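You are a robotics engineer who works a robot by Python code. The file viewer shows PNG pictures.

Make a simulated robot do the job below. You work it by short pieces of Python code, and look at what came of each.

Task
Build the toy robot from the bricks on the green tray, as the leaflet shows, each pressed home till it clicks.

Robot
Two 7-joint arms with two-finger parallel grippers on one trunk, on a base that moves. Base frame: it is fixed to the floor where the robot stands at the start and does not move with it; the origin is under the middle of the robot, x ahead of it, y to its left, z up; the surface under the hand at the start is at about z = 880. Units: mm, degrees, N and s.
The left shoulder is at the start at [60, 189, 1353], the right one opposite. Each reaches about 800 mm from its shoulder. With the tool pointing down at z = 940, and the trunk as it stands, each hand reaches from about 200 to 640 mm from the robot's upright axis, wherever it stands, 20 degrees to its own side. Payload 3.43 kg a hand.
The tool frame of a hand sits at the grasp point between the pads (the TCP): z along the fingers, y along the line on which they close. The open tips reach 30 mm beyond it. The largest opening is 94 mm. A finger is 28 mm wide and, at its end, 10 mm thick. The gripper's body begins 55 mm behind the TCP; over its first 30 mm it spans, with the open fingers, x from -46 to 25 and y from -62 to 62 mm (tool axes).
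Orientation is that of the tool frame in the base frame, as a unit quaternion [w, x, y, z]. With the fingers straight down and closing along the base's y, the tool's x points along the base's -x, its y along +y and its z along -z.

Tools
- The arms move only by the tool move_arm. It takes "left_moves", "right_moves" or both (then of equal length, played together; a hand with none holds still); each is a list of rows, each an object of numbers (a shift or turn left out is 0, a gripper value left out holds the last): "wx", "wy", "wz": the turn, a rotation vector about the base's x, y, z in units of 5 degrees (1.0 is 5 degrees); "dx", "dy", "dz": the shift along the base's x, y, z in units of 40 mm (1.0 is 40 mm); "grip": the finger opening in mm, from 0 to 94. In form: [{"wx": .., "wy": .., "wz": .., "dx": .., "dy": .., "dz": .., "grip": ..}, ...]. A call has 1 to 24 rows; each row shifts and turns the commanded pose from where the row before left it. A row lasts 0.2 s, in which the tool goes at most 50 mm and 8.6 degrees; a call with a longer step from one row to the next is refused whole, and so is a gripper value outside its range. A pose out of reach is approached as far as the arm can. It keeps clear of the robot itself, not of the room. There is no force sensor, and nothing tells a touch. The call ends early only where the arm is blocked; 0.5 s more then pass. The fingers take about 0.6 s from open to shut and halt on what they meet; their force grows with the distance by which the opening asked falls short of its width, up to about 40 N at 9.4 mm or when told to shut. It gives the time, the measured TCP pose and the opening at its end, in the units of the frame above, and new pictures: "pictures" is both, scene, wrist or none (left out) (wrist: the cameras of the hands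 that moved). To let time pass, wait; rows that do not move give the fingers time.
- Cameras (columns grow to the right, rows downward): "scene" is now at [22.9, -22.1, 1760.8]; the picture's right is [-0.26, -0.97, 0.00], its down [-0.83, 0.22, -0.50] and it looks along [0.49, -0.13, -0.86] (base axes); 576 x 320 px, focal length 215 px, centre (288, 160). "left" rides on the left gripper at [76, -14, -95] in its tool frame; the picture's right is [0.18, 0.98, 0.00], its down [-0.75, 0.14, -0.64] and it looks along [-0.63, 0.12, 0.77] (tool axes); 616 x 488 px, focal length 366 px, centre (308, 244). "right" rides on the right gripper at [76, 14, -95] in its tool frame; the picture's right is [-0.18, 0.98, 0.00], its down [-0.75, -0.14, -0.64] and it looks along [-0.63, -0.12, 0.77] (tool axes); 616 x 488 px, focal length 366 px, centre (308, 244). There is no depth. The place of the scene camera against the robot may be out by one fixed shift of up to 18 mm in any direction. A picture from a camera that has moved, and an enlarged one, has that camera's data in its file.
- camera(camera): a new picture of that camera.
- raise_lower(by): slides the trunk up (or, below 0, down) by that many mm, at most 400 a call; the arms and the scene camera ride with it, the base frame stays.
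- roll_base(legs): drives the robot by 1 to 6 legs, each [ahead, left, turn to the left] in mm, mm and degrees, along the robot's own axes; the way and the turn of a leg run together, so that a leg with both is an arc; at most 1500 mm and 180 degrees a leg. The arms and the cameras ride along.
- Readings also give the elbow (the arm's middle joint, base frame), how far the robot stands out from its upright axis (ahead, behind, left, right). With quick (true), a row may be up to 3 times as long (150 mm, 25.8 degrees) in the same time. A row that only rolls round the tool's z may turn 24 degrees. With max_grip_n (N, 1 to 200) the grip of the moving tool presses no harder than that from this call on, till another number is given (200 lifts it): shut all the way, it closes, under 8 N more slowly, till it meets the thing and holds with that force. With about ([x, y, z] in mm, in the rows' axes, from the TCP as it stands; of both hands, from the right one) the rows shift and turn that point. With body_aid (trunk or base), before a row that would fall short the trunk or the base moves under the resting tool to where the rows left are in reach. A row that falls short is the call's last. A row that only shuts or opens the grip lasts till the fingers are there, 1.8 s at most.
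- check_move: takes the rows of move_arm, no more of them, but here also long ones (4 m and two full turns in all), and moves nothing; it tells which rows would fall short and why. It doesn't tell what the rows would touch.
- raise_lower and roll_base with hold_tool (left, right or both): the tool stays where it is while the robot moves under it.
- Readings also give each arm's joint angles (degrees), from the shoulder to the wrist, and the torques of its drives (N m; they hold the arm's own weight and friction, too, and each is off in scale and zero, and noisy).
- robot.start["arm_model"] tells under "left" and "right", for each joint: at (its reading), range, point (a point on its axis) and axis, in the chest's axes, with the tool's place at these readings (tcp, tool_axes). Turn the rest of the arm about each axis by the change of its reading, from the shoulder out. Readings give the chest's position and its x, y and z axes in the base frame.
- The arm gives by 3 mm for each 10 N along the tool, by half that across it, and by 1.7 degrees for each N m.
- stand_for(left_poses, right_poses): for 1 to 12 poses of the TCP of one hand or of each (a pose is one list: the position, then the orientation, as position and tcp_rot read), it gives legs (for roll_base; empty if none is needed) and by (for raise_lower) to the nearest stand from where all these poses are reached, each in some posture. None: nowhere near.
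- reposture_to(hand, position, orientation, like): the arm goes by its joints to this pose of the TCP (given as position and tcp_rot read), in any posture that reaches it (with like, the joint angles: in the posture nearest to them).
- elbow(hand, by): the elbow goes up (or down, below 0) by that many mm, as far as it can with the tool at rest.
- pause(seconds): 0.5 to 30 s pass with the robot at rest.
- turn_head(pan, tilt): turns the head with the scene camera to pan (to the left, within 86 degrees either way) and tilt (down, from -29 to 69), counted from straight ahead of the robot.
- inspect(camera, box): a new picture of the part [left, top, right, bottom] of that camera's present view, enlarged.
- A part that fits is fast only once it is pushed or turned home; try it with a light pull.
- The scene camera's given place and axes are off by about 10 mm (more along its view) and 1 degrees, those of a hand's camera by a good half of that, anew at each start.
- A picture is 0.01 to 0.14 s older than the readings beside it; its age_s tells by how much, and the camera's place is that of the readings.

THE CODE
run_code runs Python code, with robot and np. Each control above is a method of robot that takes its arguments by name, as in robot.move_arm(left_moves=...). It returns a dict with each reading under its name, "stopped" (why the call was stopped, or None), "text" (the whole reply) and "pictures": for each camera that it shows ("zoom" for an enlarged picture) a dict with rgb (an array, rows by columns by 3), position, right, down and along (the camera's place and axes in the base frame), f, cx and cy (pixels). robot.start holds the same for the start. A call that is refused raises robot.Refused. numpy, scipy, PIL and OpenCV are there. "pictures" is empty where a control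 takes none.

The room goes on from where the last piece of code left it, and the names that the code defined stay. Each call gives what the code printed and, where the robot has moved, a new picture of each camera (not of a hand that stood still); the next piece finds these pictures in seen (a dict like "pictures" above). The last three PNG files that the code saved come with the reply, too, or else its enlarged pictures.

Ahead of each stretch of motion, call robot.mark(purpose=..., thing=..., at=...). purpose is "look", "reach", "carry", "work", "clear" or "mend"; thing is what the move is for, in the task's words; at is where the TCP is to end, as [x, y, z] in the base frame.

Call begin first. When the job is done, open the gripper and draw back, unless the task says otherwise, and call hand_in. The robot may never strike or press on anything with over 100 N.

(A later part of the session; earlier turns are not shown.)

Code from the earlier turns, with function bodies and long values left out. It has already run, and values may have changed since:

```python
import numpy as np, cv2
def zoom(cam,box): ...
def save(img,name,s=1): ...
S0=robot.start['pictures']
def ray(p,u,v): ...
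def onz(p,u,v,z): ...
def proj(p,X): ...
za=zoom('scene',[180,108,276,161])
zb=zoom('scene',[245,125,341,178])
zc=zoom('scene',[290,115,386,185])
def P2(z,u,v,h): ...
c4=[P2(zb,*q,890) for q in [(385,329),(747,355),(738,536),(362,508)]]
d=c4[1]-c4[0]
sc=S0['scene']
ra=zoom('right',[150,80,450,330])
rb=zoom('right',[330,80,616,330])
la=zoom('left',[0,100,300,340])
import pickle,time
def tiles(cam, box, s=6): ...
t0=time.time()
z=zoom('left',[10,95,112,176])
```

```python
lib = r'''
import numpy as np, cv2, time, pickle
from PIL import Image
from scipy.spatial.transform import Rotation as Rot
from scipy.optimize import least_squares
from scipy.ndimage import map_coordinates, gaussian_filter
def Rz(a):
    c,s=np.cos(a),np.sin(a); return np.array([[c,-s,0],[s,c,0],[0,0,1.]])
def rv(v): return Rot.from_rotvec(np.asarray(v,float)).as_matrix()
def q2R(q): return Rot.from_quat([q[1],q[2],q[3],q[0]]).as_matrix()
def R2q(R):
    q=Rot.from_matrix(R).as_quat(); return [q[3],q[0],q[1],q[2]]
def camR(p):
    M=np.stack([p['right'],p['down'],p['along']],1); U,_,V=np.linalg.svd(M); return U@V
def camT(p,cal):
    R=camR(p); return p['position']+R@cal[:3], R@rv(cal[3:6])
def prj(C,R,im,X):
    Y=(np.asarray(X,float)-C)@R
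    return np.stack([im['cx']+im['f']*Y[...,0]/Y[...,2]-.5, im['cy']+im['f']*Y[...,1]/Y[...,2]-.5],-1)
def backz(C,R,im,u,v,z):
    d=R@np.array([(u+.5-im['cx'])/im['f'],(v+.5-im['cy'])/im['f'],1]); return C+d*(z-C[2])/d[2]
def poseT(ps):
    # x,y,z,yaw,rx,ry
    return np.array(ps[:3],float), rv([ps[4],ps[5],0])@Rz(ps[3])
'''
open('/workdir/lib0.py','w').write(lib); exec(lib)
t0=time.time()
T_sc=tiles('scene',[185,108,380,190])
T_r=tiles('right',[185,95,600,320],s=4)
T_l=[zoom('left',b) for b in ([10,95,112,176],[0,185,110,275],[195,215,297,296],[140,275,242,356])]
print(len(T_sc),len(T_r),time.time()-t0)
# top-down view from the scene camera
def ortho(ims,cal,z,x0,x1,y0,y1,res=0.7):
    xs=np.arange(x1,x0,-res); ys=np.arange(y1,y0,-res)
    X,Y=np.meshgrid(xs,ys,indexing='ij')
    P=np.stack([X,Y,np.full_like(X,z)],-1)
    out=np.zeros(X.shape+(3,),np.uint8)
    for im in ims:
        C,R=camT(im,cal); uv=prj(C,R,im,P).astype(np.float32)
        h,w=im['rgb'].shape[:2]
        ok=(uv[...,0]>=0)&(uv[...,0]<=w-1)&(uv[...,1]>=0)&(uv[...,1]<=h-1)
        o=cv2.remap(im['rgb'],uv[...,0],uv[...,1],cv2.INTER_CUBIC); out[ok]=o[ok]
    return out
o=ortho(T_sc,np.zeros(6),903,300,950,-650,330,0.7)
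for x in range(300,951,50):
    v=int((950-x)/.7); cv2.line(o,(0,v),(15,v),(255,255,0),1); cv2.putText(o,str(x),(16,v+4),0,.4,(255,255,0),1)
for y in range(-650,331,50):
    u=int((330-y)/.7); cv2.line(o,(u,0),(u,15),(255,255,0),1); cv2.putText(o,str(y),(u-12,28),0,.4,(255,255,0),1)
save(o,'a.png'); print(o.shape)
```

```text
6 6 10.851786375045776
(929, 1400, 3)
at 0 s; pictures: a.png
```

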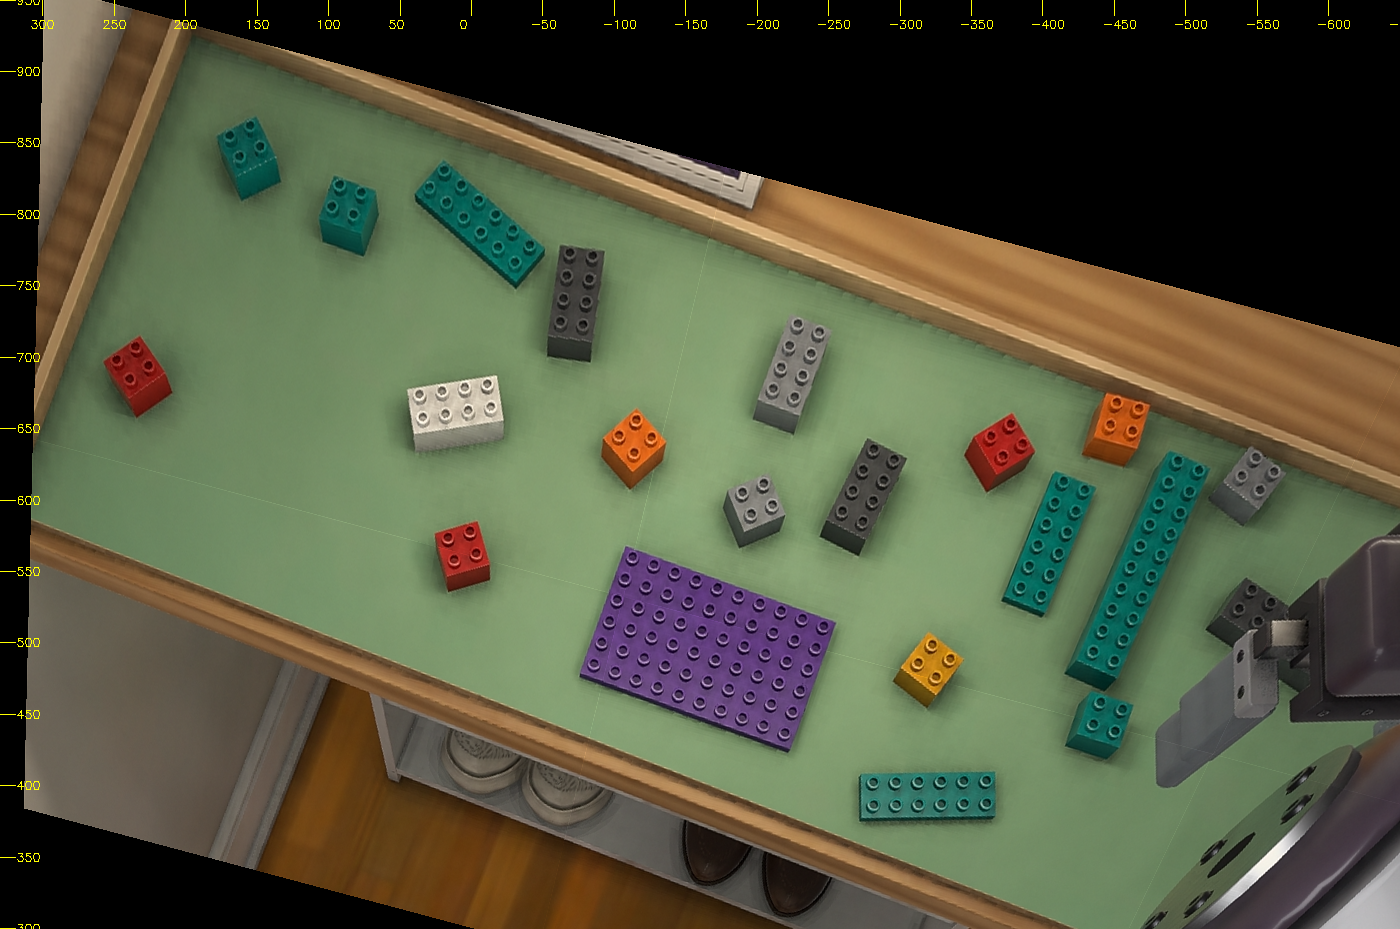

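```python
lib1 = r'''
# dims: P, gap, H, hplate, hbase, hs, ri, ro
PAR={'dims':np.array([16,0.1,19.2,6.4,3.2,4.4,3.0,4.7]),'scene':np.zeros(6),'left':np.zeros(6),'right':np.zeros(6)}
KH={'b':2,'p':3,'B':4}
_sc={}
def samples(nl,nw,kind,step=3.0):
    key=(nl,nw,kind,step)
    if key in _sc: return _sc[key]
    D=[];T=[];ty=[];N=[]
    hi=KH[kind]
    def pt(px,gx,py,gy,hz):
        d=np.zeros((3,8)); d[0,0]=px; d[0,1]=gx; d[1,0]=py; d[1,1]=gy; d[2,hi]=hz; return d
    for hz,t in ((1,0),(0,1)):
        for s in (-1,1):
            n=int((nl*16-4)/step)+1
            for u in np.linspace(-nl/2+.13,nl/2-.13,n):
                D.append(pt(u,0,s*nw/2,-s,hz)); T.append([1,0,0]); ty.append(t); N.append([0,s,0])
            n=int((nw*16-4)/step)+1
            for u in np.linspace(-nw/2+.13,nw/2-.13,n):
                D.append(pt(s*nl/2,-s,u,0,hz)); T.append([0,1,0]); ty.append(t); N.append([s,0,0])
    if kind=='b':
        for sx in (-1,1):
            for sy in (-1,1):
                for hz in np.linspace(.12,.88,6):
                    D.append(pt(sx*nl/2,-sx,sy*nw/2,-sy,hz)); T.append([0,0,1]); ty.append(2); N.append([sx,sy,0])
    for i in range(nl):
        for j in range(nw):
            for a in np.arange(12)*np.pi/6+0.13:
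                c,s=np.cos(a),np.sin(a)
                d=pt(i-(nl-1)/2,0,j-(nw-1)/2,0,1); d[2,5]=1; d[0,6]=c; d[1,6]=s
                D.append(d); T.append([-s,c,0]); ty.append(3); N.append([c,s,0])
                d=pt(i-(nl-1)/2,0,j-(nw-1)/2,0,1); d[0,7]=c; d[1,7]=s
                D.append(d); T.append([-s,c,0]); ty.append(4); N.append([c,s,0])
    _sc[key]=(np.array(D),np.array(T,float),np.array(ty),np.array(N,float))
    return _sc[key]
def objT(o,PAR=PAR):
    t,R=poseT(PAR[o['pose']])
    if 'off' in o:
        f=o['off']; t=t+R@np.array(f[:3],float); R=R@Rz(f[3])
    return t,R
def half(o):
    d=PAR['dims']; return np.array([o['nl']*d[0]/2-d[1],o['nw']*d[0]/2-d[1],d[KH[o['kind']]]])
def hitbox(C,X,t,R,lo,hi):
    c=(C-t)@R; x=(X-t)@R; d=x-c
    d=np.where(np.abs(d)<1e-9,1e-9,d)
    a=(lo-c)/d; b=(hi-c)/d
    tn=np.minimum(a,b).max(1); tf=np.maximum(a,b).min(1)
    return (tn<tf)&(tn<1)&(tf>0)
def hitstuds(C,X,o,t,R,m=0.5,skip=None):
    d=PAR['dims']; h=half(o)[2]
    c=(C-t)@R; x=(X-t)@R; out=np.zeros(len(X),bool)
    for zz in np.linspace(h+.01,h+d[5],5):
        den=(c[2]-x[:,2]); den=np.where(np.abs(den)<1e-6,1e-6,den)
        s=(zz-x[:,2])/den
        p=x+(c-x)*s[:,None]
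        gi=p[:,0]/d[0]+(o['nl']-1)/2; gj=p[:,1]/d[0]+(o['nw']-1)/2
        ii=np.clip(np.round(gi),0,o['nl']-1); jj=np.clip(np.round(gj),0,o['nw']-1)
        out|=(s>1e-5)&(s<1)&(np.hypot(gi-ii,gj-jj)*d[0]<d[7]+m)
    if skip is not None: out&=~skip
    return out
def handboxes(t,R,w,m=1.5):
    B=[]
    for s in (-1,1):
        for (x0,x1,y1,z0,z1) in ((-14,14,10,8,30),(-16,16,17,-60,8)):
            ys=sorted([s*(w/2-m*0.6),s*(w/2+y1+m)])
            B.append((t,R,np.array([x0-m,ys[0],z0]),np.array([x1+m,ys[1],z1+m])))
    B.append((t,R,np.array([-46,-70,-85.]),np.array([25,70,-55.])))
    return B
def viewT(im,PAR=PAR):
    C,R=camT(im,PAR[im['cam']])
    k=im.get('shot')
    if k in PAR:
        e=PAR[k]; C=C+e[:3]; R=rv(e[3:])@R
    return C,R
def visible(im,o,others,boxes=(),types=(0,1,2,3,4)):
    D,T,ty,N=samples(o['nl'],o['nw'],o['kind'])
    C,Rc=viewT(im); t,R=objT(o)
    X=(D@PAR['dims'])@R.T+t; Nw=N@R.T
    v=C-X; vd=v/np.linalg.norm(v,axis=1,keepdims=True)
    ok=np.isin(ty,types)
    fac=(Nw*vd).sum(1)
    ok&=~((ty==1)&(fac<0.12))
    vl=vd@R
    ok&=~((ty==2)&(np.maximum(N[:,0]*vl[:,0],N[:,1]*vl[:,1])<0.08))
    hn=np.maximum(np.hypot(vl[:,0],vl[:,1]),1e-6)
    ok&=~((ty==4)&((fac/hn<0.35)|(hn<0.25)))
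    ok&=((X-C)@Rc[:,2]>20)
    uv=prj(C,Rc,im,X); h,w=im['rgb'].shape[:2]
    ok&=(uv[:,0]>4)&(uv[:,0]<w-5)&(uv[:,1]>4)&(uv[:,1]<h-5)
    if not ok.any(): return ok
    ok&=~hitstuds(C,X,o,t,R,m=0.6,skip=(ty>=3))
    ok&=~(hitstuds(C,X,o,t,R,m=-0.1)&(ty==4))
    for q in others:
        if q is o: continue
        tq,Rq=objT(q); hq=half(q)
        if np.linalg.norm(tq-t)>330: continue
        Xs=X+vd*0.8
        ok&=~hitbox(C,Xs,tq,Rq,np.array([-hq[0]+.15,-hq[1]+.15,.15]),hq-np.array([.15,.15,.15]))
        ok&=~hitstuds(C,Xs,q,tq,Rq)
    for (tb,Rb,lo,hi) in list(boxes)+list(im.get('boxes',[])):
        ok&=~hitbox(C,X,tb,Rb,lo,hi)
    return ok
def smooth(im,sig):
    k='_s%.1f'%sig
    if k not in im:
        im[k]=cv2.GaussianBlur(np.sqrt(im['rgb'].astype(np.float32)+8),(0,0),sig)
    return im[k]
def samp(img,P):
    P=P.astype(np.float32)
    if P.ndim==2: P=P[:,None]
    return cv2.remap(img,P[...,0],P[...,1],cv2.INTER_CUBIC,borderMode=cv2.BORDER_REPLICATE)
def geom(im,o,idx):
    D,T,ty,N=samples(o['nl'],o['nw'],o['kind'])
    C,Rc=viewT(im); t,R=objT(o)
    X=(D[idx]@PAR['dims'])@R.T+t
    uv=prj(C,Rc,im,X); tg=prj(C,Rc,im,X+0.05*T[idx]@R.T)-uv
    tg/=np.linalg.norm(tg,axis=1,keepdims=True)+1e-12
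    n=np.stack([-tg[:,1],tg[:,0]],1)
    ppm=im['f']/np.mean((X-C)@Rc[:,2])
    return uv,n,tg,ppm
def coarse(im,o,idx,rng):
    uv,n,tg,ppm=geom(im,o,idx)
    sig=max(0.8,round(ppm*0.35,1)); S=smooth(im,sig)
    gx=cv2.Sobel(S,cv2.CV_32F,1,0,ksize=3); gy=cv2.Sobel(S,cv2.CV_32F,0,1,ksize=3)
    st=max(0.75,ppm*0.3); r=np.arange(-rng*ppm,rng*ppm+.01,st)
    sh=np.stack(np.meshgrid(r,r),-1).reshape(-1,2)
    if len(uv)>250:
        k=np.linspace(0,len(uv)-1,250).astype(int); uv=uv[k]; n=n[k]
    P=np.round(uv[None]+sh[:,None]).astype(int)
    h,w=S.shape[:2]; P[...,0]=np.clip(P[...,0],0,w-1); P[...,1]=np.clip(P[...,1],0,h-1)
    g=gx[P[...,1],P[...,0]]*n[None,:,0,None]+gy[P[...,1],P[...,0]]*n[None,:,1,None]
    sc=np.sqrt(np.linalg.norm(g,axis=2)).mean(1)
    return sh[sc.argmax()]
def match(im,o,others,rng=1.0,crng=0,types=(0,1,2,3,4),minn=15,shift=None):
    ok=visible(im,o,others,types=types); idx=np.where(ok)[0]
    if len(idx)<minn: return None
    uv,n,tg,ppm=geom(im,o,idx)
    if shift is not None: uv=uv+shift
    if crng: uv=uv+coarse(im,o,idx,crng)
    sig=0.7 if ppm<5 else 1.0
    S=smooth(im,sig); W=max(1.6,rng*ppm)
    ds=0.25 if W<6 else 0.5
    s=np.arange(-W-1,W+1.01,ds)
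    prof=0
    for k in (-1,0,1):
        prof=prof+samp(S,uv[:,None]+n[:,None]*s[None,:,None]+tg[:,None]*k*min(ppm*0.3,2.5))/3
    prof=prof**2
    k=int(round(.5/ds))
    g=np.linalg.norm(prof[:,2*k:]-prof[:,:-2*k],axis=2); s=s[k:-k]
    wg=np.exp(-.5*(s/(W*0.9))**2)
    pk=np.zeros_like(g,bool); pk[:,1:-1]=(g[:,1:-1]>=g[:,:-2])&(g[:,1:-1]>g[:,2:])
    gs=g*wg*pk; j=np.clip(gs.argmax(1),1,len(s)-2); ar=np.arange(len(j))
    a,b,c=g[ar,j-1],g[ar,j],g[ar,j+1]
    off=s[j]+ds*np.clip(.5*(a-c)/np.minimum(a-2*b+c,-1e-6),-1,1)
    good=(gs[ar,j]>2.0)
    if good.sum()<minn: return None
    wt=np.clip(b/10,0.2,1)
    m=uv+n*off[:,None]
    D,T,ty,N=samples(o['nl'],o['nw'],o['kind'])
    light={k:im[k] for k in ('position','right','down','along','f','cx','cy','cam','shot') if k in im}
    return dict(im=light,o=dict(o),D=D[idx][good],ty=ty[idx][good],m=m[good],n=n[good],w=wt[good],ppm=ppm,idx=idx[good])
def resid(ob,PAR=PAR):
    C,Rc=viewT(ob['im'],PAR); t,R=objT(ob['o'],PAR)
    X=(ob['D']@PAR['dims'])@R.T+t
    return ((prj(C,Rc,ob['im'],X)-ob['m'])*ob['n']).sum(1)
def solve(obs,free,priors=None,extra=None,iters=8,verbose=False,cov=False):
    # free: {block: indices}; priors: {block:(mean,sigma)}
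    ix={};n=0
    for k,v in free.items():
        for i in v: ix[(k,i)]=n; n+=1
    def eps(k,i): return 1e-3 if (k=='dims' or i<3) else 1e-6
    for it in range(iters):
        A=np.zeros((n,n)); g=np.zeros(n); tot=0
        for ob in obs:
            r=resid(ob); sg=np.hypot(0.35,0.08*ob['ppm'])
            ks=[k for k in ('dims',ob['im']['cam'],ob['im'].get('shot'),ob['o']['pose']) if k in free]
            cols=[];J=[]
            for k in ks:
                for i in free[k]:
                    e=eps(k,i); PAR[k][i]+=e; J.append((resid(ob)-r)/e); PAR[k][i]-=e; cols.append(ix[(k,i)])
            if not cols: continue
            J=np.array(J).T
            c=sg*(6 if it<2 and iters>4 else 1.5)
            w=ob['w']/(1+(r/c)**2)/sg**2*min(1,40/len(r))**0.7*0.5*ob.get('wt',1)
            A[np.ix_(cols,cols)]+=J.T@(J*w[:,None]); g[cols]+=J.T@(w*r)
        for k,(mu,sg) in (priors or {}).items():
            if k not in free: continue
            for i in free[k]:
                A[ix[(k,i)],ix[(k,i)]]+=1/sg[i]**2; g[ix[(k,i)]]+=(PAR[k][i]-mu[i])/sg[i]**2
        for (ks,fn) in (extra or []):
            r=np.atleast_1d(fn()); cols=[];J=[]
            for k in ks:
                if k not in free: continue
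                for i in free[k]:
                    e=eps(k,i); PAR[k][i]+=e; J.append((np.atleast_1d(fn())-r)/e); PAR[k][i]-=e; cols.append(ix[(k,i)])
            if not cols: continue
            J=np.array(J).T; A[np.ix_(cols,cols)]+=J.T@J; g[cols]+=J.T@r
        dx=-np.linalg.solve(A+np.eye(n)*1e-6,g)
        for (k,i),j in ix.items(): PAR[k][i]+=dx[j]
        if np.abs(dx).max()<2e-3 and it>2: break
    if cov:
        s=np.sqrt(np.diag(np.linalg.inv(A+np.eye(n)*1e-6))); return {k:np.array([s[ix[(k,i)]] for i in v]) for k,v in free.items()}
def draw(im,objs,name=None,s=2,others=None):
    img=cv2.resize(im['rgb'],None,fx=s,fy=s,interpolation=cv2.INTER_CUBIC)
    for o in objs:
        ok=visible(im,o,others or objs); idx=np.where(ok)[0]
        if len(idx)==0: continue
        uv=geom(im,o,idx)[0]
        for p in uv: cv2.circle(img,(int(((p[0]+.5)*s-.5)*16),int(((p[1]+.5)*s-.5)*16)),20,(255,0,255) if o.get('name')!='held' else (255,255,0),-1,cv2.LINE_AA,4)
    if name: Image.fromarray(img).save(name)
    return img
def medres(ob): return float(np.median(np.abs(resid(ob)))/ob['ppm'])
'''
open('/workdir/lib1.py','w').write(lib1); exec(lib1)
init={
'tealA':(2,2,'b',[(251,126),(229,135),(260,147),(239,156)]),
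'tealB':(2,2,'b',[(339,185),(360,192),(332,207),(353,214)]),
'plateA':(6,2,'p',[(444,170),(530,246),(429,187),(514,262)]),
'footA':(4,2,'b',[(569,253),(561,322),(590,255),(583,324)]),
'redA':(2,2,'b',[(138,346),(117,359),(149,366),(129,379)]),
'white':(4,2,'b',[(419,394),(487,384),(422,416),(491,406)]),
'redB':(2,2,'b',[(447,537),(470,531),(454,559),(476,553)]),
'orangeA':(2,2,'b',[(636,420),(619,436),(651,437),(634,453)]),
'legA':(2,2,'b',[(742,492),(763,483),(751,513),(772,504)]),
'neck':(4,2,'b',[(796,324),(772,388),(818,331),(794,396)]),
'footB':(4,2,'b',[(872,449),(842,511),(892,460),(862,521)]),
'redC':(2,2,'b',[(1009,423),(989,437),(1021,443),(1001,457)]),
'orangeB':(2,2,'b',[(1115,402),(1137,408),(1109,425),(1131,431)]),
'plateB':(6,2,'p',[(1061,481),(1020,587),(1083,488),(1041,595)]),
'beam':(10,2,'b',[(1175,461),(1091,658),(1196,469),(1112,667)]),
'legB':(2,2,'b',[(1253,457),(1272,468),(1242,478),(1261,489)]),
'tealC':(2,2,'b',[(1099,701),(1120,709),(1092,723),(1113,731)]),
'yellow':(2,2,'b',[(931,644),(949,659),(917,663),(936,677)]),
'plateC':(6,2,'p',[(874,782),(987,779),(873,804),(986,802)]),
'base':(10,6,'B',[(822,626),(632,556),(783,733),(594,664)]),
'hip':(6,2,'b',[(1249,589),(1343,655),(1236,608),(1330,674)])}
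PAR['dims'][4]=6.4
OB={}
Cs=sc['position']
for k,(nl,nw,kind,px) in init.items():
    P=np.array([[950-v*.7,330-u*.7,903] for u,v in px])
    zt=880+PAR['dims'][KH[kind]]+4.4
    P=Cs+(P-Cs)*(zt-Cs[2])/(903-Cs[2])
    d=P[1]-P[0]+P[3]-P[2]
    c=P.mean(0)
    PAR[k]=np.array([c[0],c[1],880,np.arctan2(d[1],d[0]),0,0.])
    OB[k]=dict(name=k,nl=nl,nw=nw,kind=kind,pose=k)
for im in T_sc: im['cam']='scene'
for im in T_r: im['cam']='right'
for im in T_l: im['cam']='left'
st=robot.start
bR=handboxes(np.array(st['right_position']),q2R(st['right_tcp_rot']),94,m=4)
bL=handboxes(np.array(st['left_position']),q2R(st['left_tcp_rot']),94,m=4)
for im in T_sc+T_r: im['boxes']=bR
for im in T_l: im['boxes']=bL
draw(T_sc[4],list(OB.values()),'a.png'); draw(T_r[0],list(OB.values()),'b.png'); draw(T_r[4],list(OB.values()),'c.png')
```

```text
at 0 s; pictures: a.png, b.png, c.png
```

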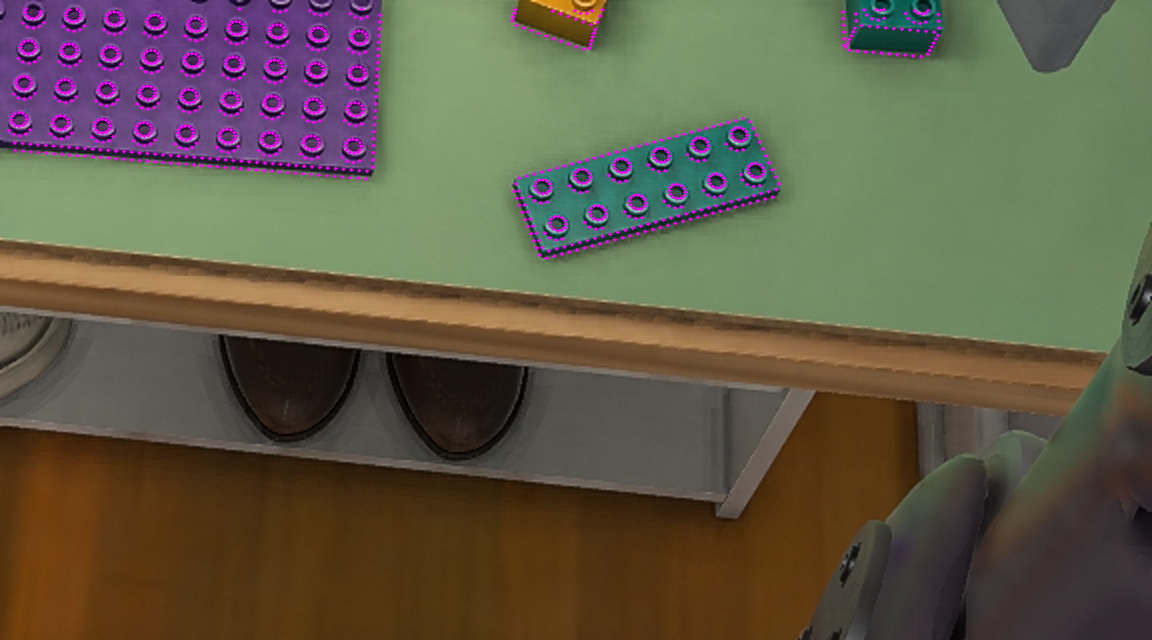

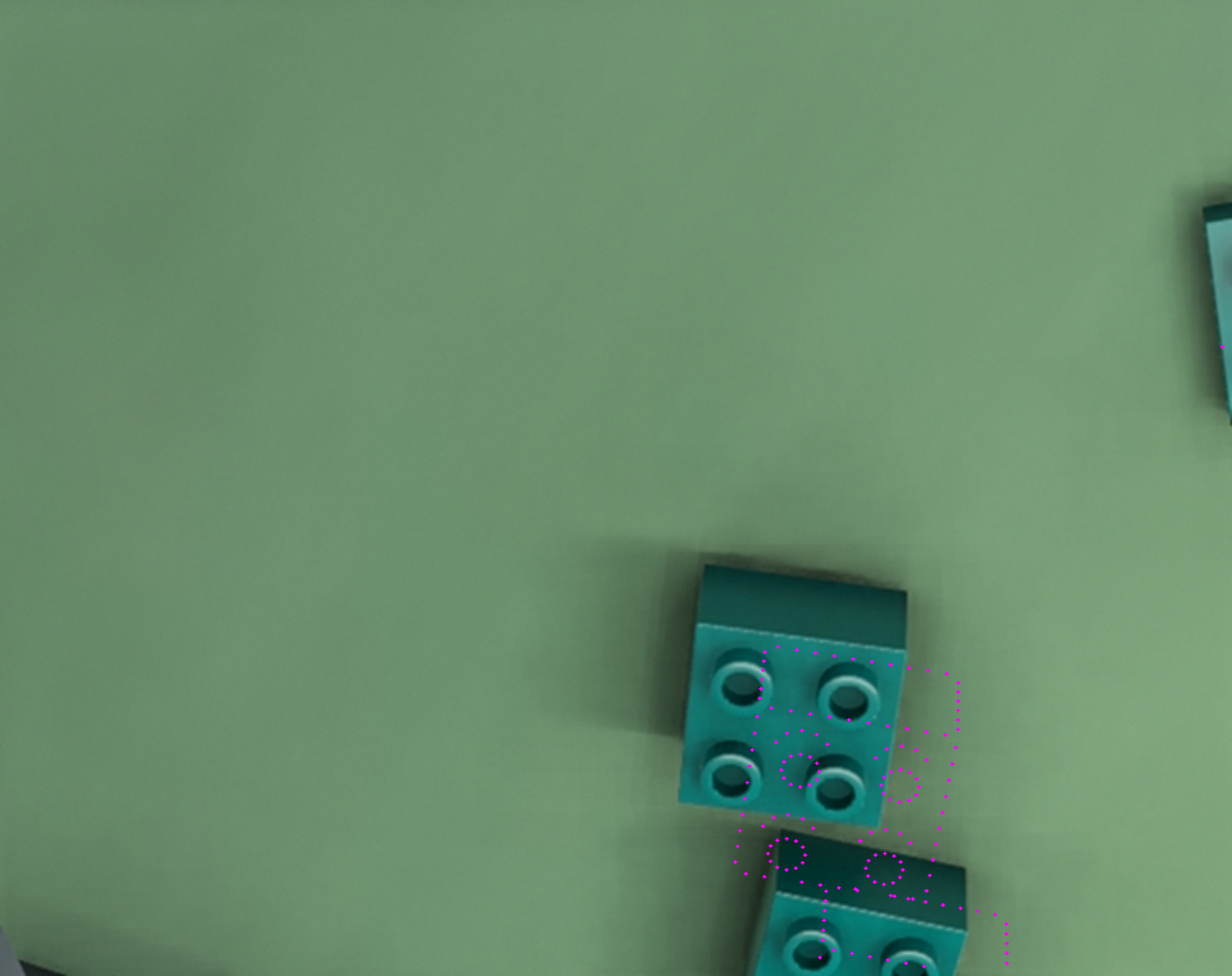

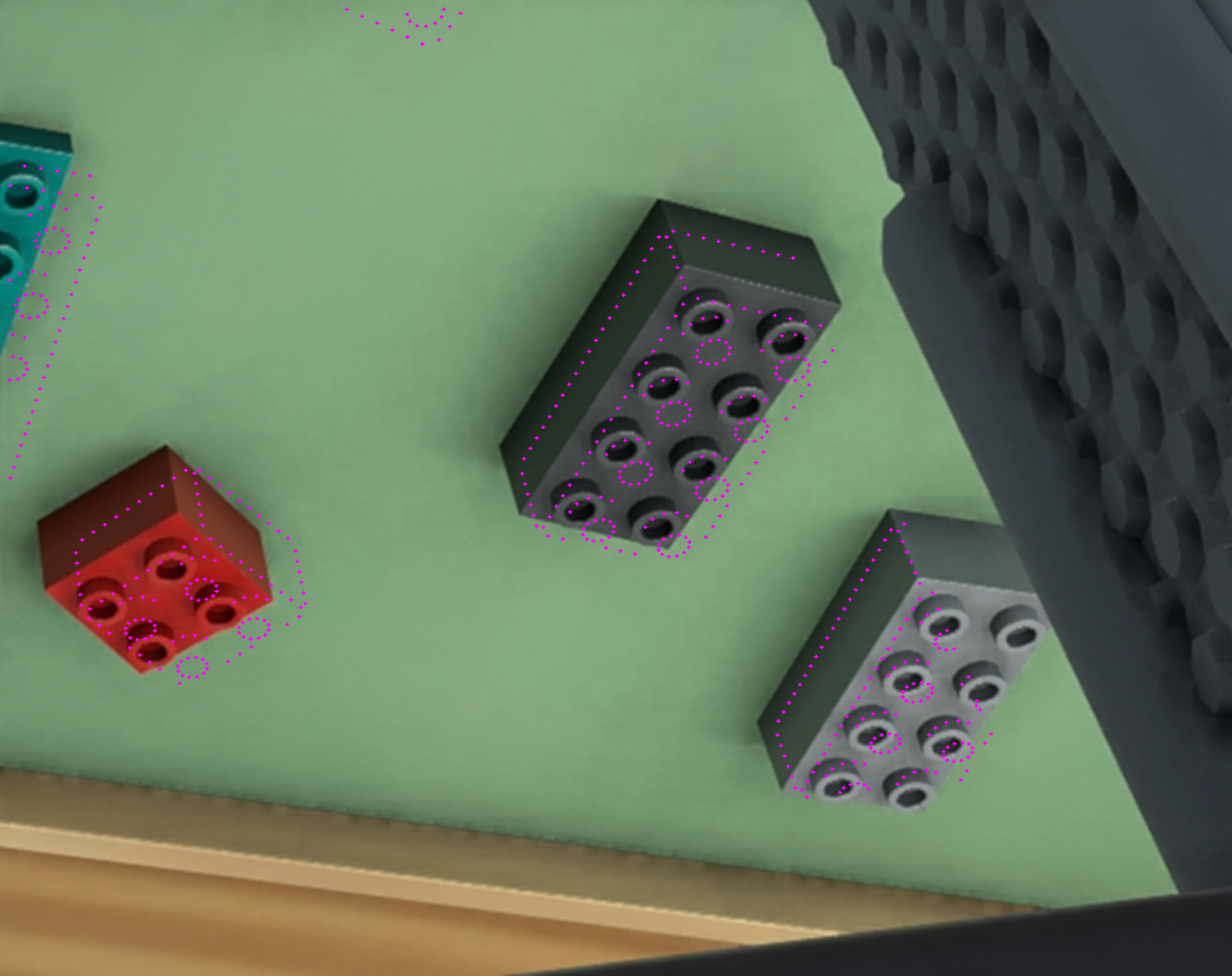

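```python
PAR['tray']=np.array([880.,0,0])
def zcon(k): return ([k,'tray'],lambda: (PAR[k][2]-PAR['tray'][0])/0.02)
objs=list(OB.values())
PRI={'scene':(np.zeros(6),[10,10,14,.012,.012,.012]),'left':(np.zeros(6),[4,4,6,.008,.008,.008]),'right':(np.zeros(6),[4,4,6,.008,.008,.008]),
     'dims':(np.array([16,0.1,19.2,6.4,6.4,4.4,3.0,4.7]),[.1,.3,1,2,3,1,.5,.5]),'tray':(np.array([880.,0,0]),[10,1,1])}
def gather(ims,objs,**kw):
    L=[]
    for i,im in enumerate(ims):
        for o in objs:
            if o['name']=='hip' and im['cam']=='scene' and im in T_sc: pass
            ob=match(im,o,objs,**kw)
            if ob is not None: L.append(ob)
    return L
def gather(ims,objs,others=None,**kw):
    L=[]
    for im in ims:
        for o in objs:
            ob=match(im,o,others or objs,**kw)
            if ob is not None: L.append(ob)
    return L
t0=time.time()
o1=gather(T_sc,objs,rng=1.0,crng=2,minn=40)
o2=gather(T_r+T_l,[o for o in objs if o['name'] not in('base','hip','beam','plateB')],others=objs,rng=1.0,crng=22,minn=80)
free={k:[0,1,2,3] for k in OB}; free.update(scene=range(6),left=range(6),right=range(6),tray=[0])
ex=[zcon(k) for k in OB]
solve(o1+o2,free,PRI,ex,iters=12)
print(time.time()-t0)
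for ob in o2: print(ob['im']['cam'],ob['o']['name'],len(ob['m']),round(medres(ob),2))
for k in ('scene','left','right','tray'): print(k,PAR[k].round(4))
```

```text
8.036820888519287
right tealC 115 0.17
right yellow 127 0.11
right plateC 284 0.76
right orangeB 121 0.13
right legB 118 0.49
right neck 135 0.1
right footB 217 0.18
right redC 119 0.19
left redB 122 0.13
left redA 138 0.12
scene [-9.65390e+00  1.18690e+00 -2.32772e+01 -1.47000e-02  9.20000e-03
  1.63000e-02]
left [-2.5006e+00 -1.7164e+00  4.6432e+00  1.5000e-02  9.0000e-04 -6.0000e-03]
right [0.7004 0.0217 0.2519 0.0174 0.013  0.0031]
tray [887.575   0.      0.   ]
at 0 s; pictures: none, as the robot has not moved
```

```python
for it,(rg,cr) in enumerate([(1.2,4),(0.8,0),(0.6,0)]):
    obs0=gather(T_sc+T_r+T_l,objs,rng=rg,crng=cr,minn=40)
    if it>0: free['dims']=range(1,8)
    sd=solve(obs0,free,PRI,ex,iters=8,cov=True)
    print([round(medres(ob),2) for ob in obs0])
for k in ('scene','left','right','tray','dims'): print(k,PAR[k].round(4),sd[k].round(4))
draw(T_l[0],objs,'a.png'); draw(T_r[1],objs,'b.png'); draw(T_sc[1],objs,'c.png')
```

```text
[0.17, 0.14, 0.14, 0.13, 0.17, 0.12, 0.08, 0.1, 0.13, 0.1, 0.13, 0.12, 0.14, 0.14, 0.17, 0.16, 0.24, 0.14, 0.09, 0.2, 0.1, 0.14, 0.1, 0.1, 0.15, 0.13, 0.08, 0.1, 0.15, 0.1, 0.11, 0.12, 0.15, 0.24, 0.12, 0.14, 0.17, 0.07, 0.11, 0.12]
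[0.15, 0.1, 0.09, 0.09, 0.11, 0.09, 0.07, 0.07, 0.08, 0.08, 0.09, 0.08, 0.08, 0.09, 0.09, 0.09, 0.1, 0.08, 0.06, 0.07, 0.07, 0.08, 0.09, 0.07, 0.08, 0.05, 0.05, 0.03, 0.08, 0.04, 0.08, 0.06, 0.05, 0.07, 0.05, 0.05, 0.07, 0.04, 0.04, 0.06]
[0.14, 0.1, 0.09, 0.09, 0.1, 0.09, 0.07, 0.07, 0.07, 0.07, 0.09, 0.08, 0.08, 0.09, 0.09, 0.08, 0.11, 0.08, 0.06, 0.08, 0.07, 0.09, 0.08, 0.07, 0.08, 0.05, 0.05, 0.03, 0.08, 0.04, 0.08, 0.05, 0.05, 0.07, 0.05, 0.05, 0.07, 0.03, 0.04, 0.05]
scene [-9.37240e+00  2.27890e+00 -1.99983e+01 -1.19000e-02  8.90000e-03
  1.64000e-02] [3.0437e+00 2.8053e+00 3.7954e+00 7.0000e-04 2.3000e-03 3.9000e-03]
left [-4.3623e+00 -2.4321e+00  3.9815e+00  1.1300e-02 -9.0000e-04 -7.6000e-03] [2.8475e+00 2.8831e+00 3.9172e+00 8.0000e-04 3.1000e-03 3.5000e-03]
right [ 2.7462 -0.0553  0.5724  0.0133  0.0131  0.0034] [2.7794e+00 2.9196e+00 3.9624e+00 6.0000e-04 2.9000e-03 3.5000e-03]
tray [892.0234   0.       0.    ] [3.3748]
dims [16.      0.29   18.7872  5.9961  6.1227  4.2297  2.9086  4.5727] [0.0132 0.0458 0.0995 0.1297 0.0309 0.0101 0.0222]
at 0 s; pictures: a.png, b.png, c.png
```

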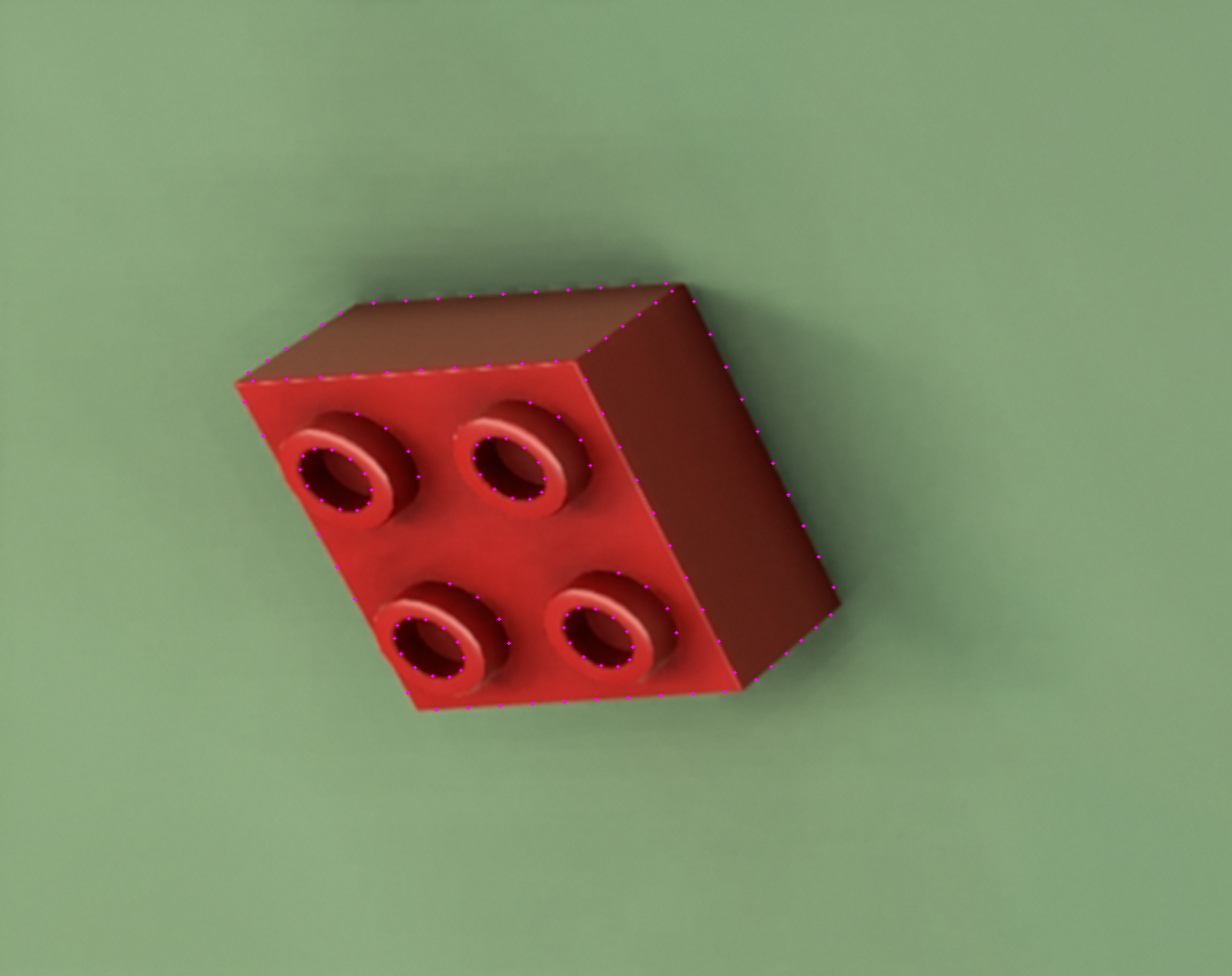

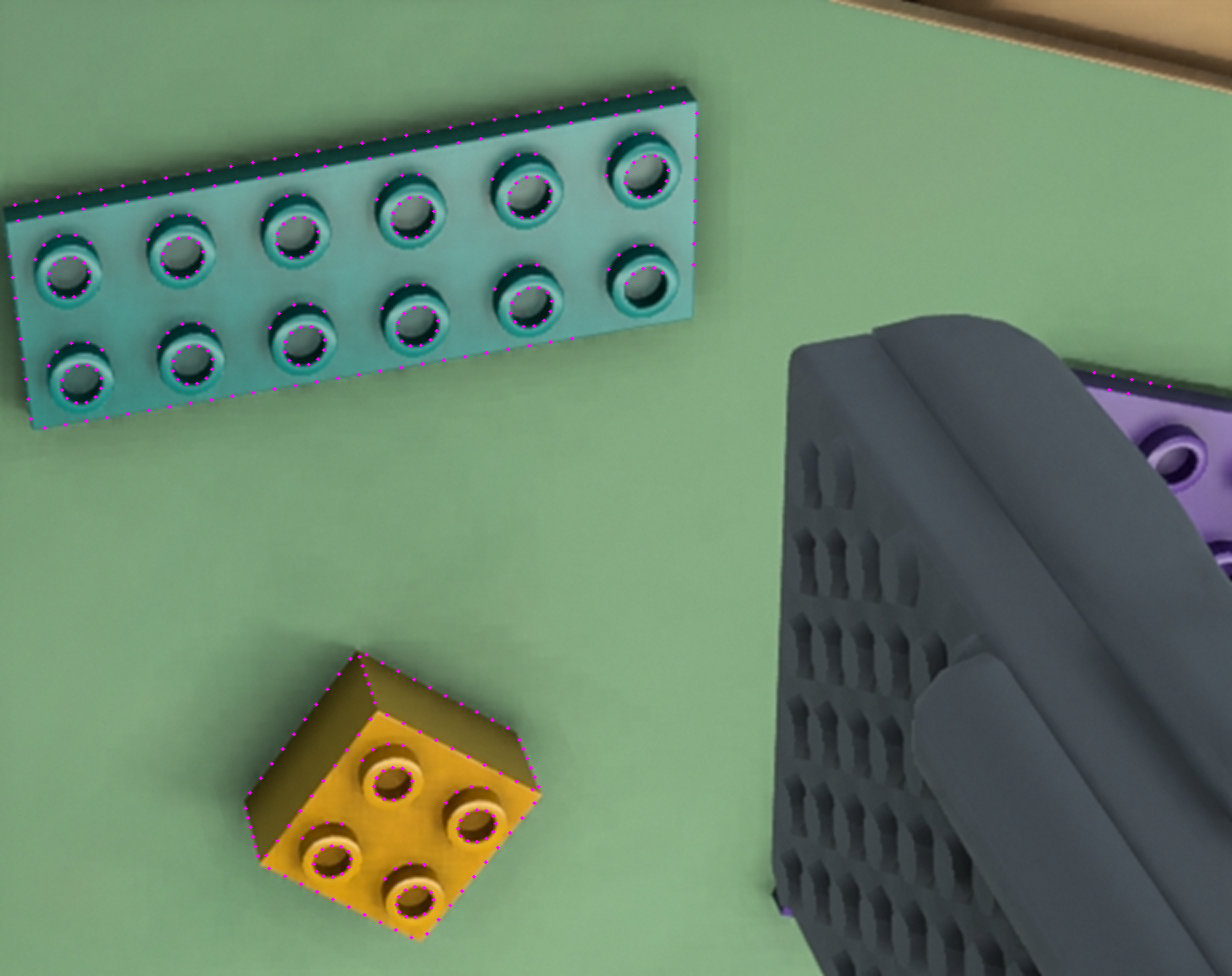

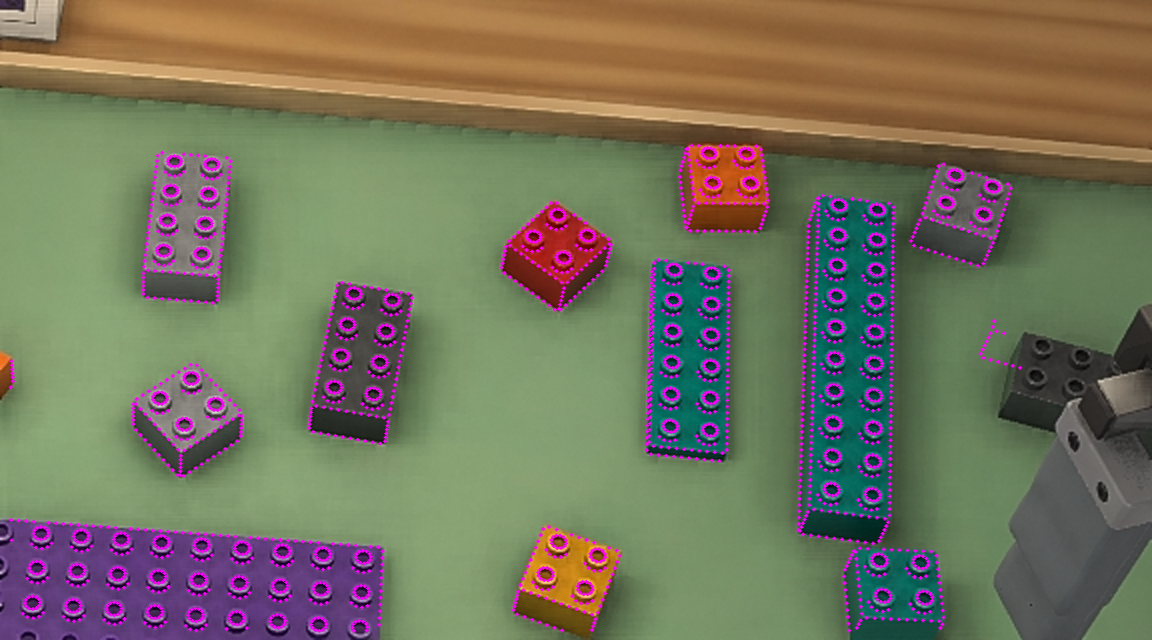

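```python
sc['cam']='scene'
Cc,Rc=camT(sc,PAR['scene'])
ang=PAR['base'][3]; print(np.degrees(ang))
a=zoom('scene',[90,0,300,116]); save(a['rgb'],'a.png',2)
b=zoom('scene',[280,0,490,116]); save(b['rgb'],'b.png',2)
c=zoom('scene',[190,160,400,276]); save(c['rgb'],'c.png',2)
nv=np.array([np.cos(np.radians(-19.8)),np.sin(np.radians(-19.8)),0]); tv=np.array([-nv[1],nv[0],0])
for k in OB: print(k,PAR[k][:2].round(1),'n,t',round(PAR[k][:3]@nv),round(PAR[k][:3]@tv),'yaw',round((np.degrees(PAR[k][3])+19.8+90)%180-90,1))
```

```text
69.00347957460593
tealA [831.5 158. ] n,t 729 430 yaw -45.7
tealB [789.8  88. ] n,t 713 350 yaw 88.9
plateA [787.7  -4.4] n,t 743 263 yaw 67.8
footA [724.8 -71. ] n,t 706 179 yaw 10.8
redA [680.3 239.7] n,t 559 456 yaw -36.8
white [649.4  15.1] n,t 606 234 yaw -62.7
redB [549.   12.2] n,t 512 197 yaw -55.4
orangeA [ 622.1 -110.2] n,t 623 107 yaw -29.9
legA [ 577.1 -194.7] n,t 609 12 yaw -48.8
neck [ 672.  -223.1] n,t 708 18 yaw -2.0
footB [ 584.7 -272. ] n,t 642 -58 yaw -8.1
redC [ 614.  -368.9] n,t 703 -139 yaw -39.9
orangeB [ 628.4 -451. ] n,t 744 -212 yaw -87.0
plateB [ 553.1 -405.6] n,t 658 -194 yaw -3.2
beam [ 528.3 -464.7] n,t 655 -258 yaw -5.0
legB [ 586.9 -543.1] n,t 736 -312 yaw 71.0
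tealC [ 420.9 -436.8] n,t 544 -268 yaw -89.3
yellow [ 462.2 -316.1] n,t 542 -141 yaw 70.8
plateC [ 375.8 -316.4] n,t 461 -170 yaw -70.4
base [ 483.3 -161.2] n,t 509 12 yaw 88.8
hip [ 507.6 -572.3] n,t 671 -366 yaw 74.7
at 0 s; pictures: a.png, b.png, c.png
```

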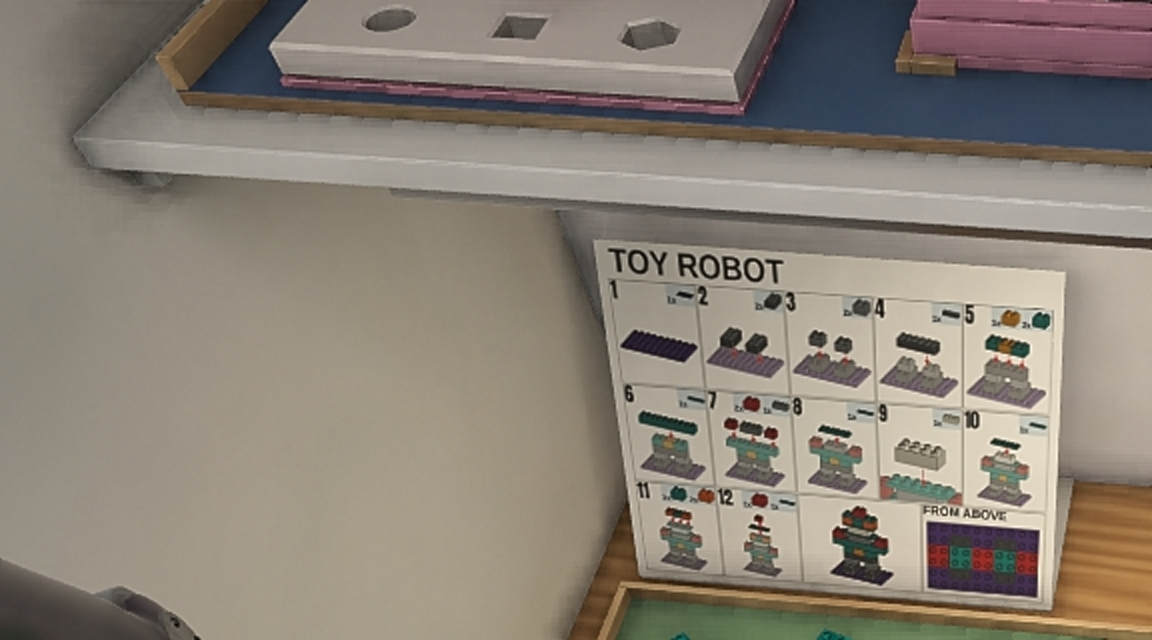

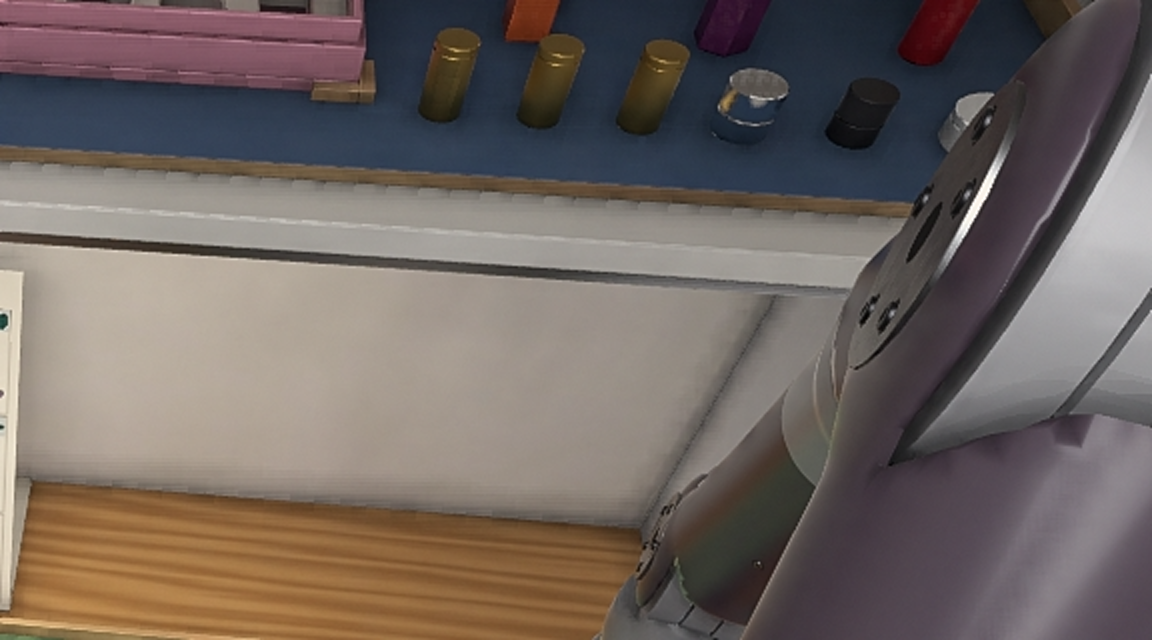

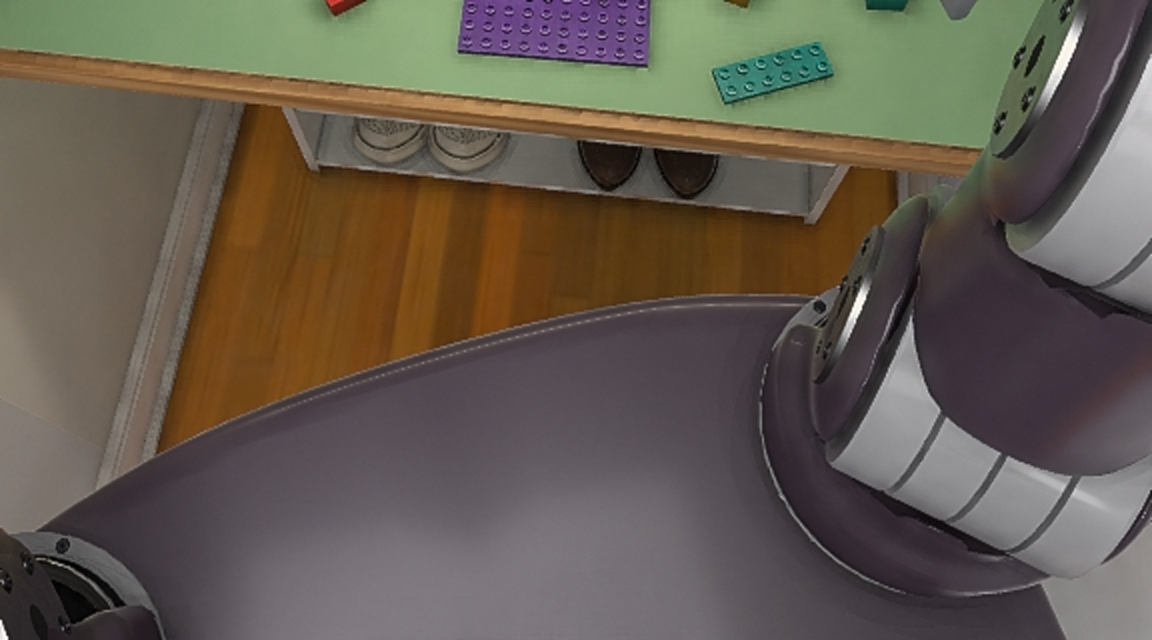

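```python
an=PAR['base'][3]-np.pi/2
def NT(P,a=np.radians(-20)): return np.array([P[0]*np.cos(a)+P[1]*np.sin(a),-P[0]*np.sin(a)+P[1]*np.cos(a),P[2]]).round(0)
def bz(im,u,v,z,s=2):
    C,R=camT(im,PAR['scene']); return backz(C,R,im,u/s,v/s,z)
print('left wall/table',NT(bz(a,572,636,882)),NT(bz(a,628,505,882)))
print('back wall',NT(bz(b,35,482,882)),NT(bz(b,642,527,882)))
print('table front',NT(bz(c,0,70,882)),NT(bz(c,940,172,882)))
print('rack',NT(bz(c,316,171,0)),NT(bz(c,812,222,0)))
print('floor walls',NT(bz(c,243,108,0)),NT(bz(c,160,450,0)),NT(bz(c,897,175,0)))
for z in (1200,1250,1300,1350,1400,1450): print('shelf',z,NT(bz(a,76,137,z)),NT(bz(a,1150,205,z)),NT(bz(b,860,262,z)))
print('leaflet foot',NT(bz(a,640,577,885)),NT(bz(a,1050,610,885)))
for z in (1050,1100,1150): print('leaflet top',NT(bz(a,595,240,z)),NT(bz(a,1065,272,z)))
print('tray back floor line',NT(bz(T_sc[1],0,88,892)),NT(bz(T_sc[1],1150,185,892)))
print('tray back rim top',[ (NT(bz(T_sc[1],0,64,z))) for z in (902,907,912,917)])
print('tray left floor line',NT(bz(za,300,20,892)),NT(bz(za,65,630,892)))
print('tray front',NT(bz(T_sc[4],0,240,892)),NT(bz(T_sc[4],1100,352,892)))
```

```text
left wall/table [760. 555. 882.] [942. 546. 882.]
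back wall [1009.   73.  882.] [ 986. -566.  882.]
table front [425. 478. 882.] [ 387. -304.  882.]
rack [685. 396.  -0.] [ 655. -391.    0.]
floor walls [786. 534.   0.] [252. 550.   0.] [ 743. -530.    0.]
shelf 1200 [1022.  948. 1200.] [ 986.    9. 1200.] [ 950. -592. 1200.]
shelf 1250 [ 935.  865. 1250.] [ 902.    8. 1250.] [ 869. -541. 1250.]
shelf 1300 [ 848.  783. 1300.] [ 818.    7. 1300.] [ 788. -490. 1300.]
shelf 1350 [ 761.  700. 1350.] [ 734.    6. 1350.] [ 707. -439. 1350.]
shelf 1400 [ 673.  618. 1400.] [ 650.    4. 1400.] [ 626. -388. 1400.]
shelf 1450 [ 586.  535. 1450.] [ 566.    3. 1450.] [ 545. -338. 1450.]
leaflet foot [839. 506. 885.] [824.  87. 885.]
leaflet top [1138.  575. 1050.] [1118.   93. 1050.]
leaflet top [1061.  535. 1100.] [1043.   86. 1100.]
leaflet top [ 984.  495. 1150.] [ 967.   79. 1150.]
tray back floor line [787. 108. 892.] [ 767. -397.  892.]
tray back rim top [array([792., 108., 902.]), array([788., 107., 907.]), array([783., 107., 912.]), array([779., 106., 917.])]
tray left floor line [801. 504. 892.] [481. 513. 892.]
tray front [424.  74. 892.] [ 406. -335.  892.]
at 0 s; pictures: none, as the robot has not moved
```

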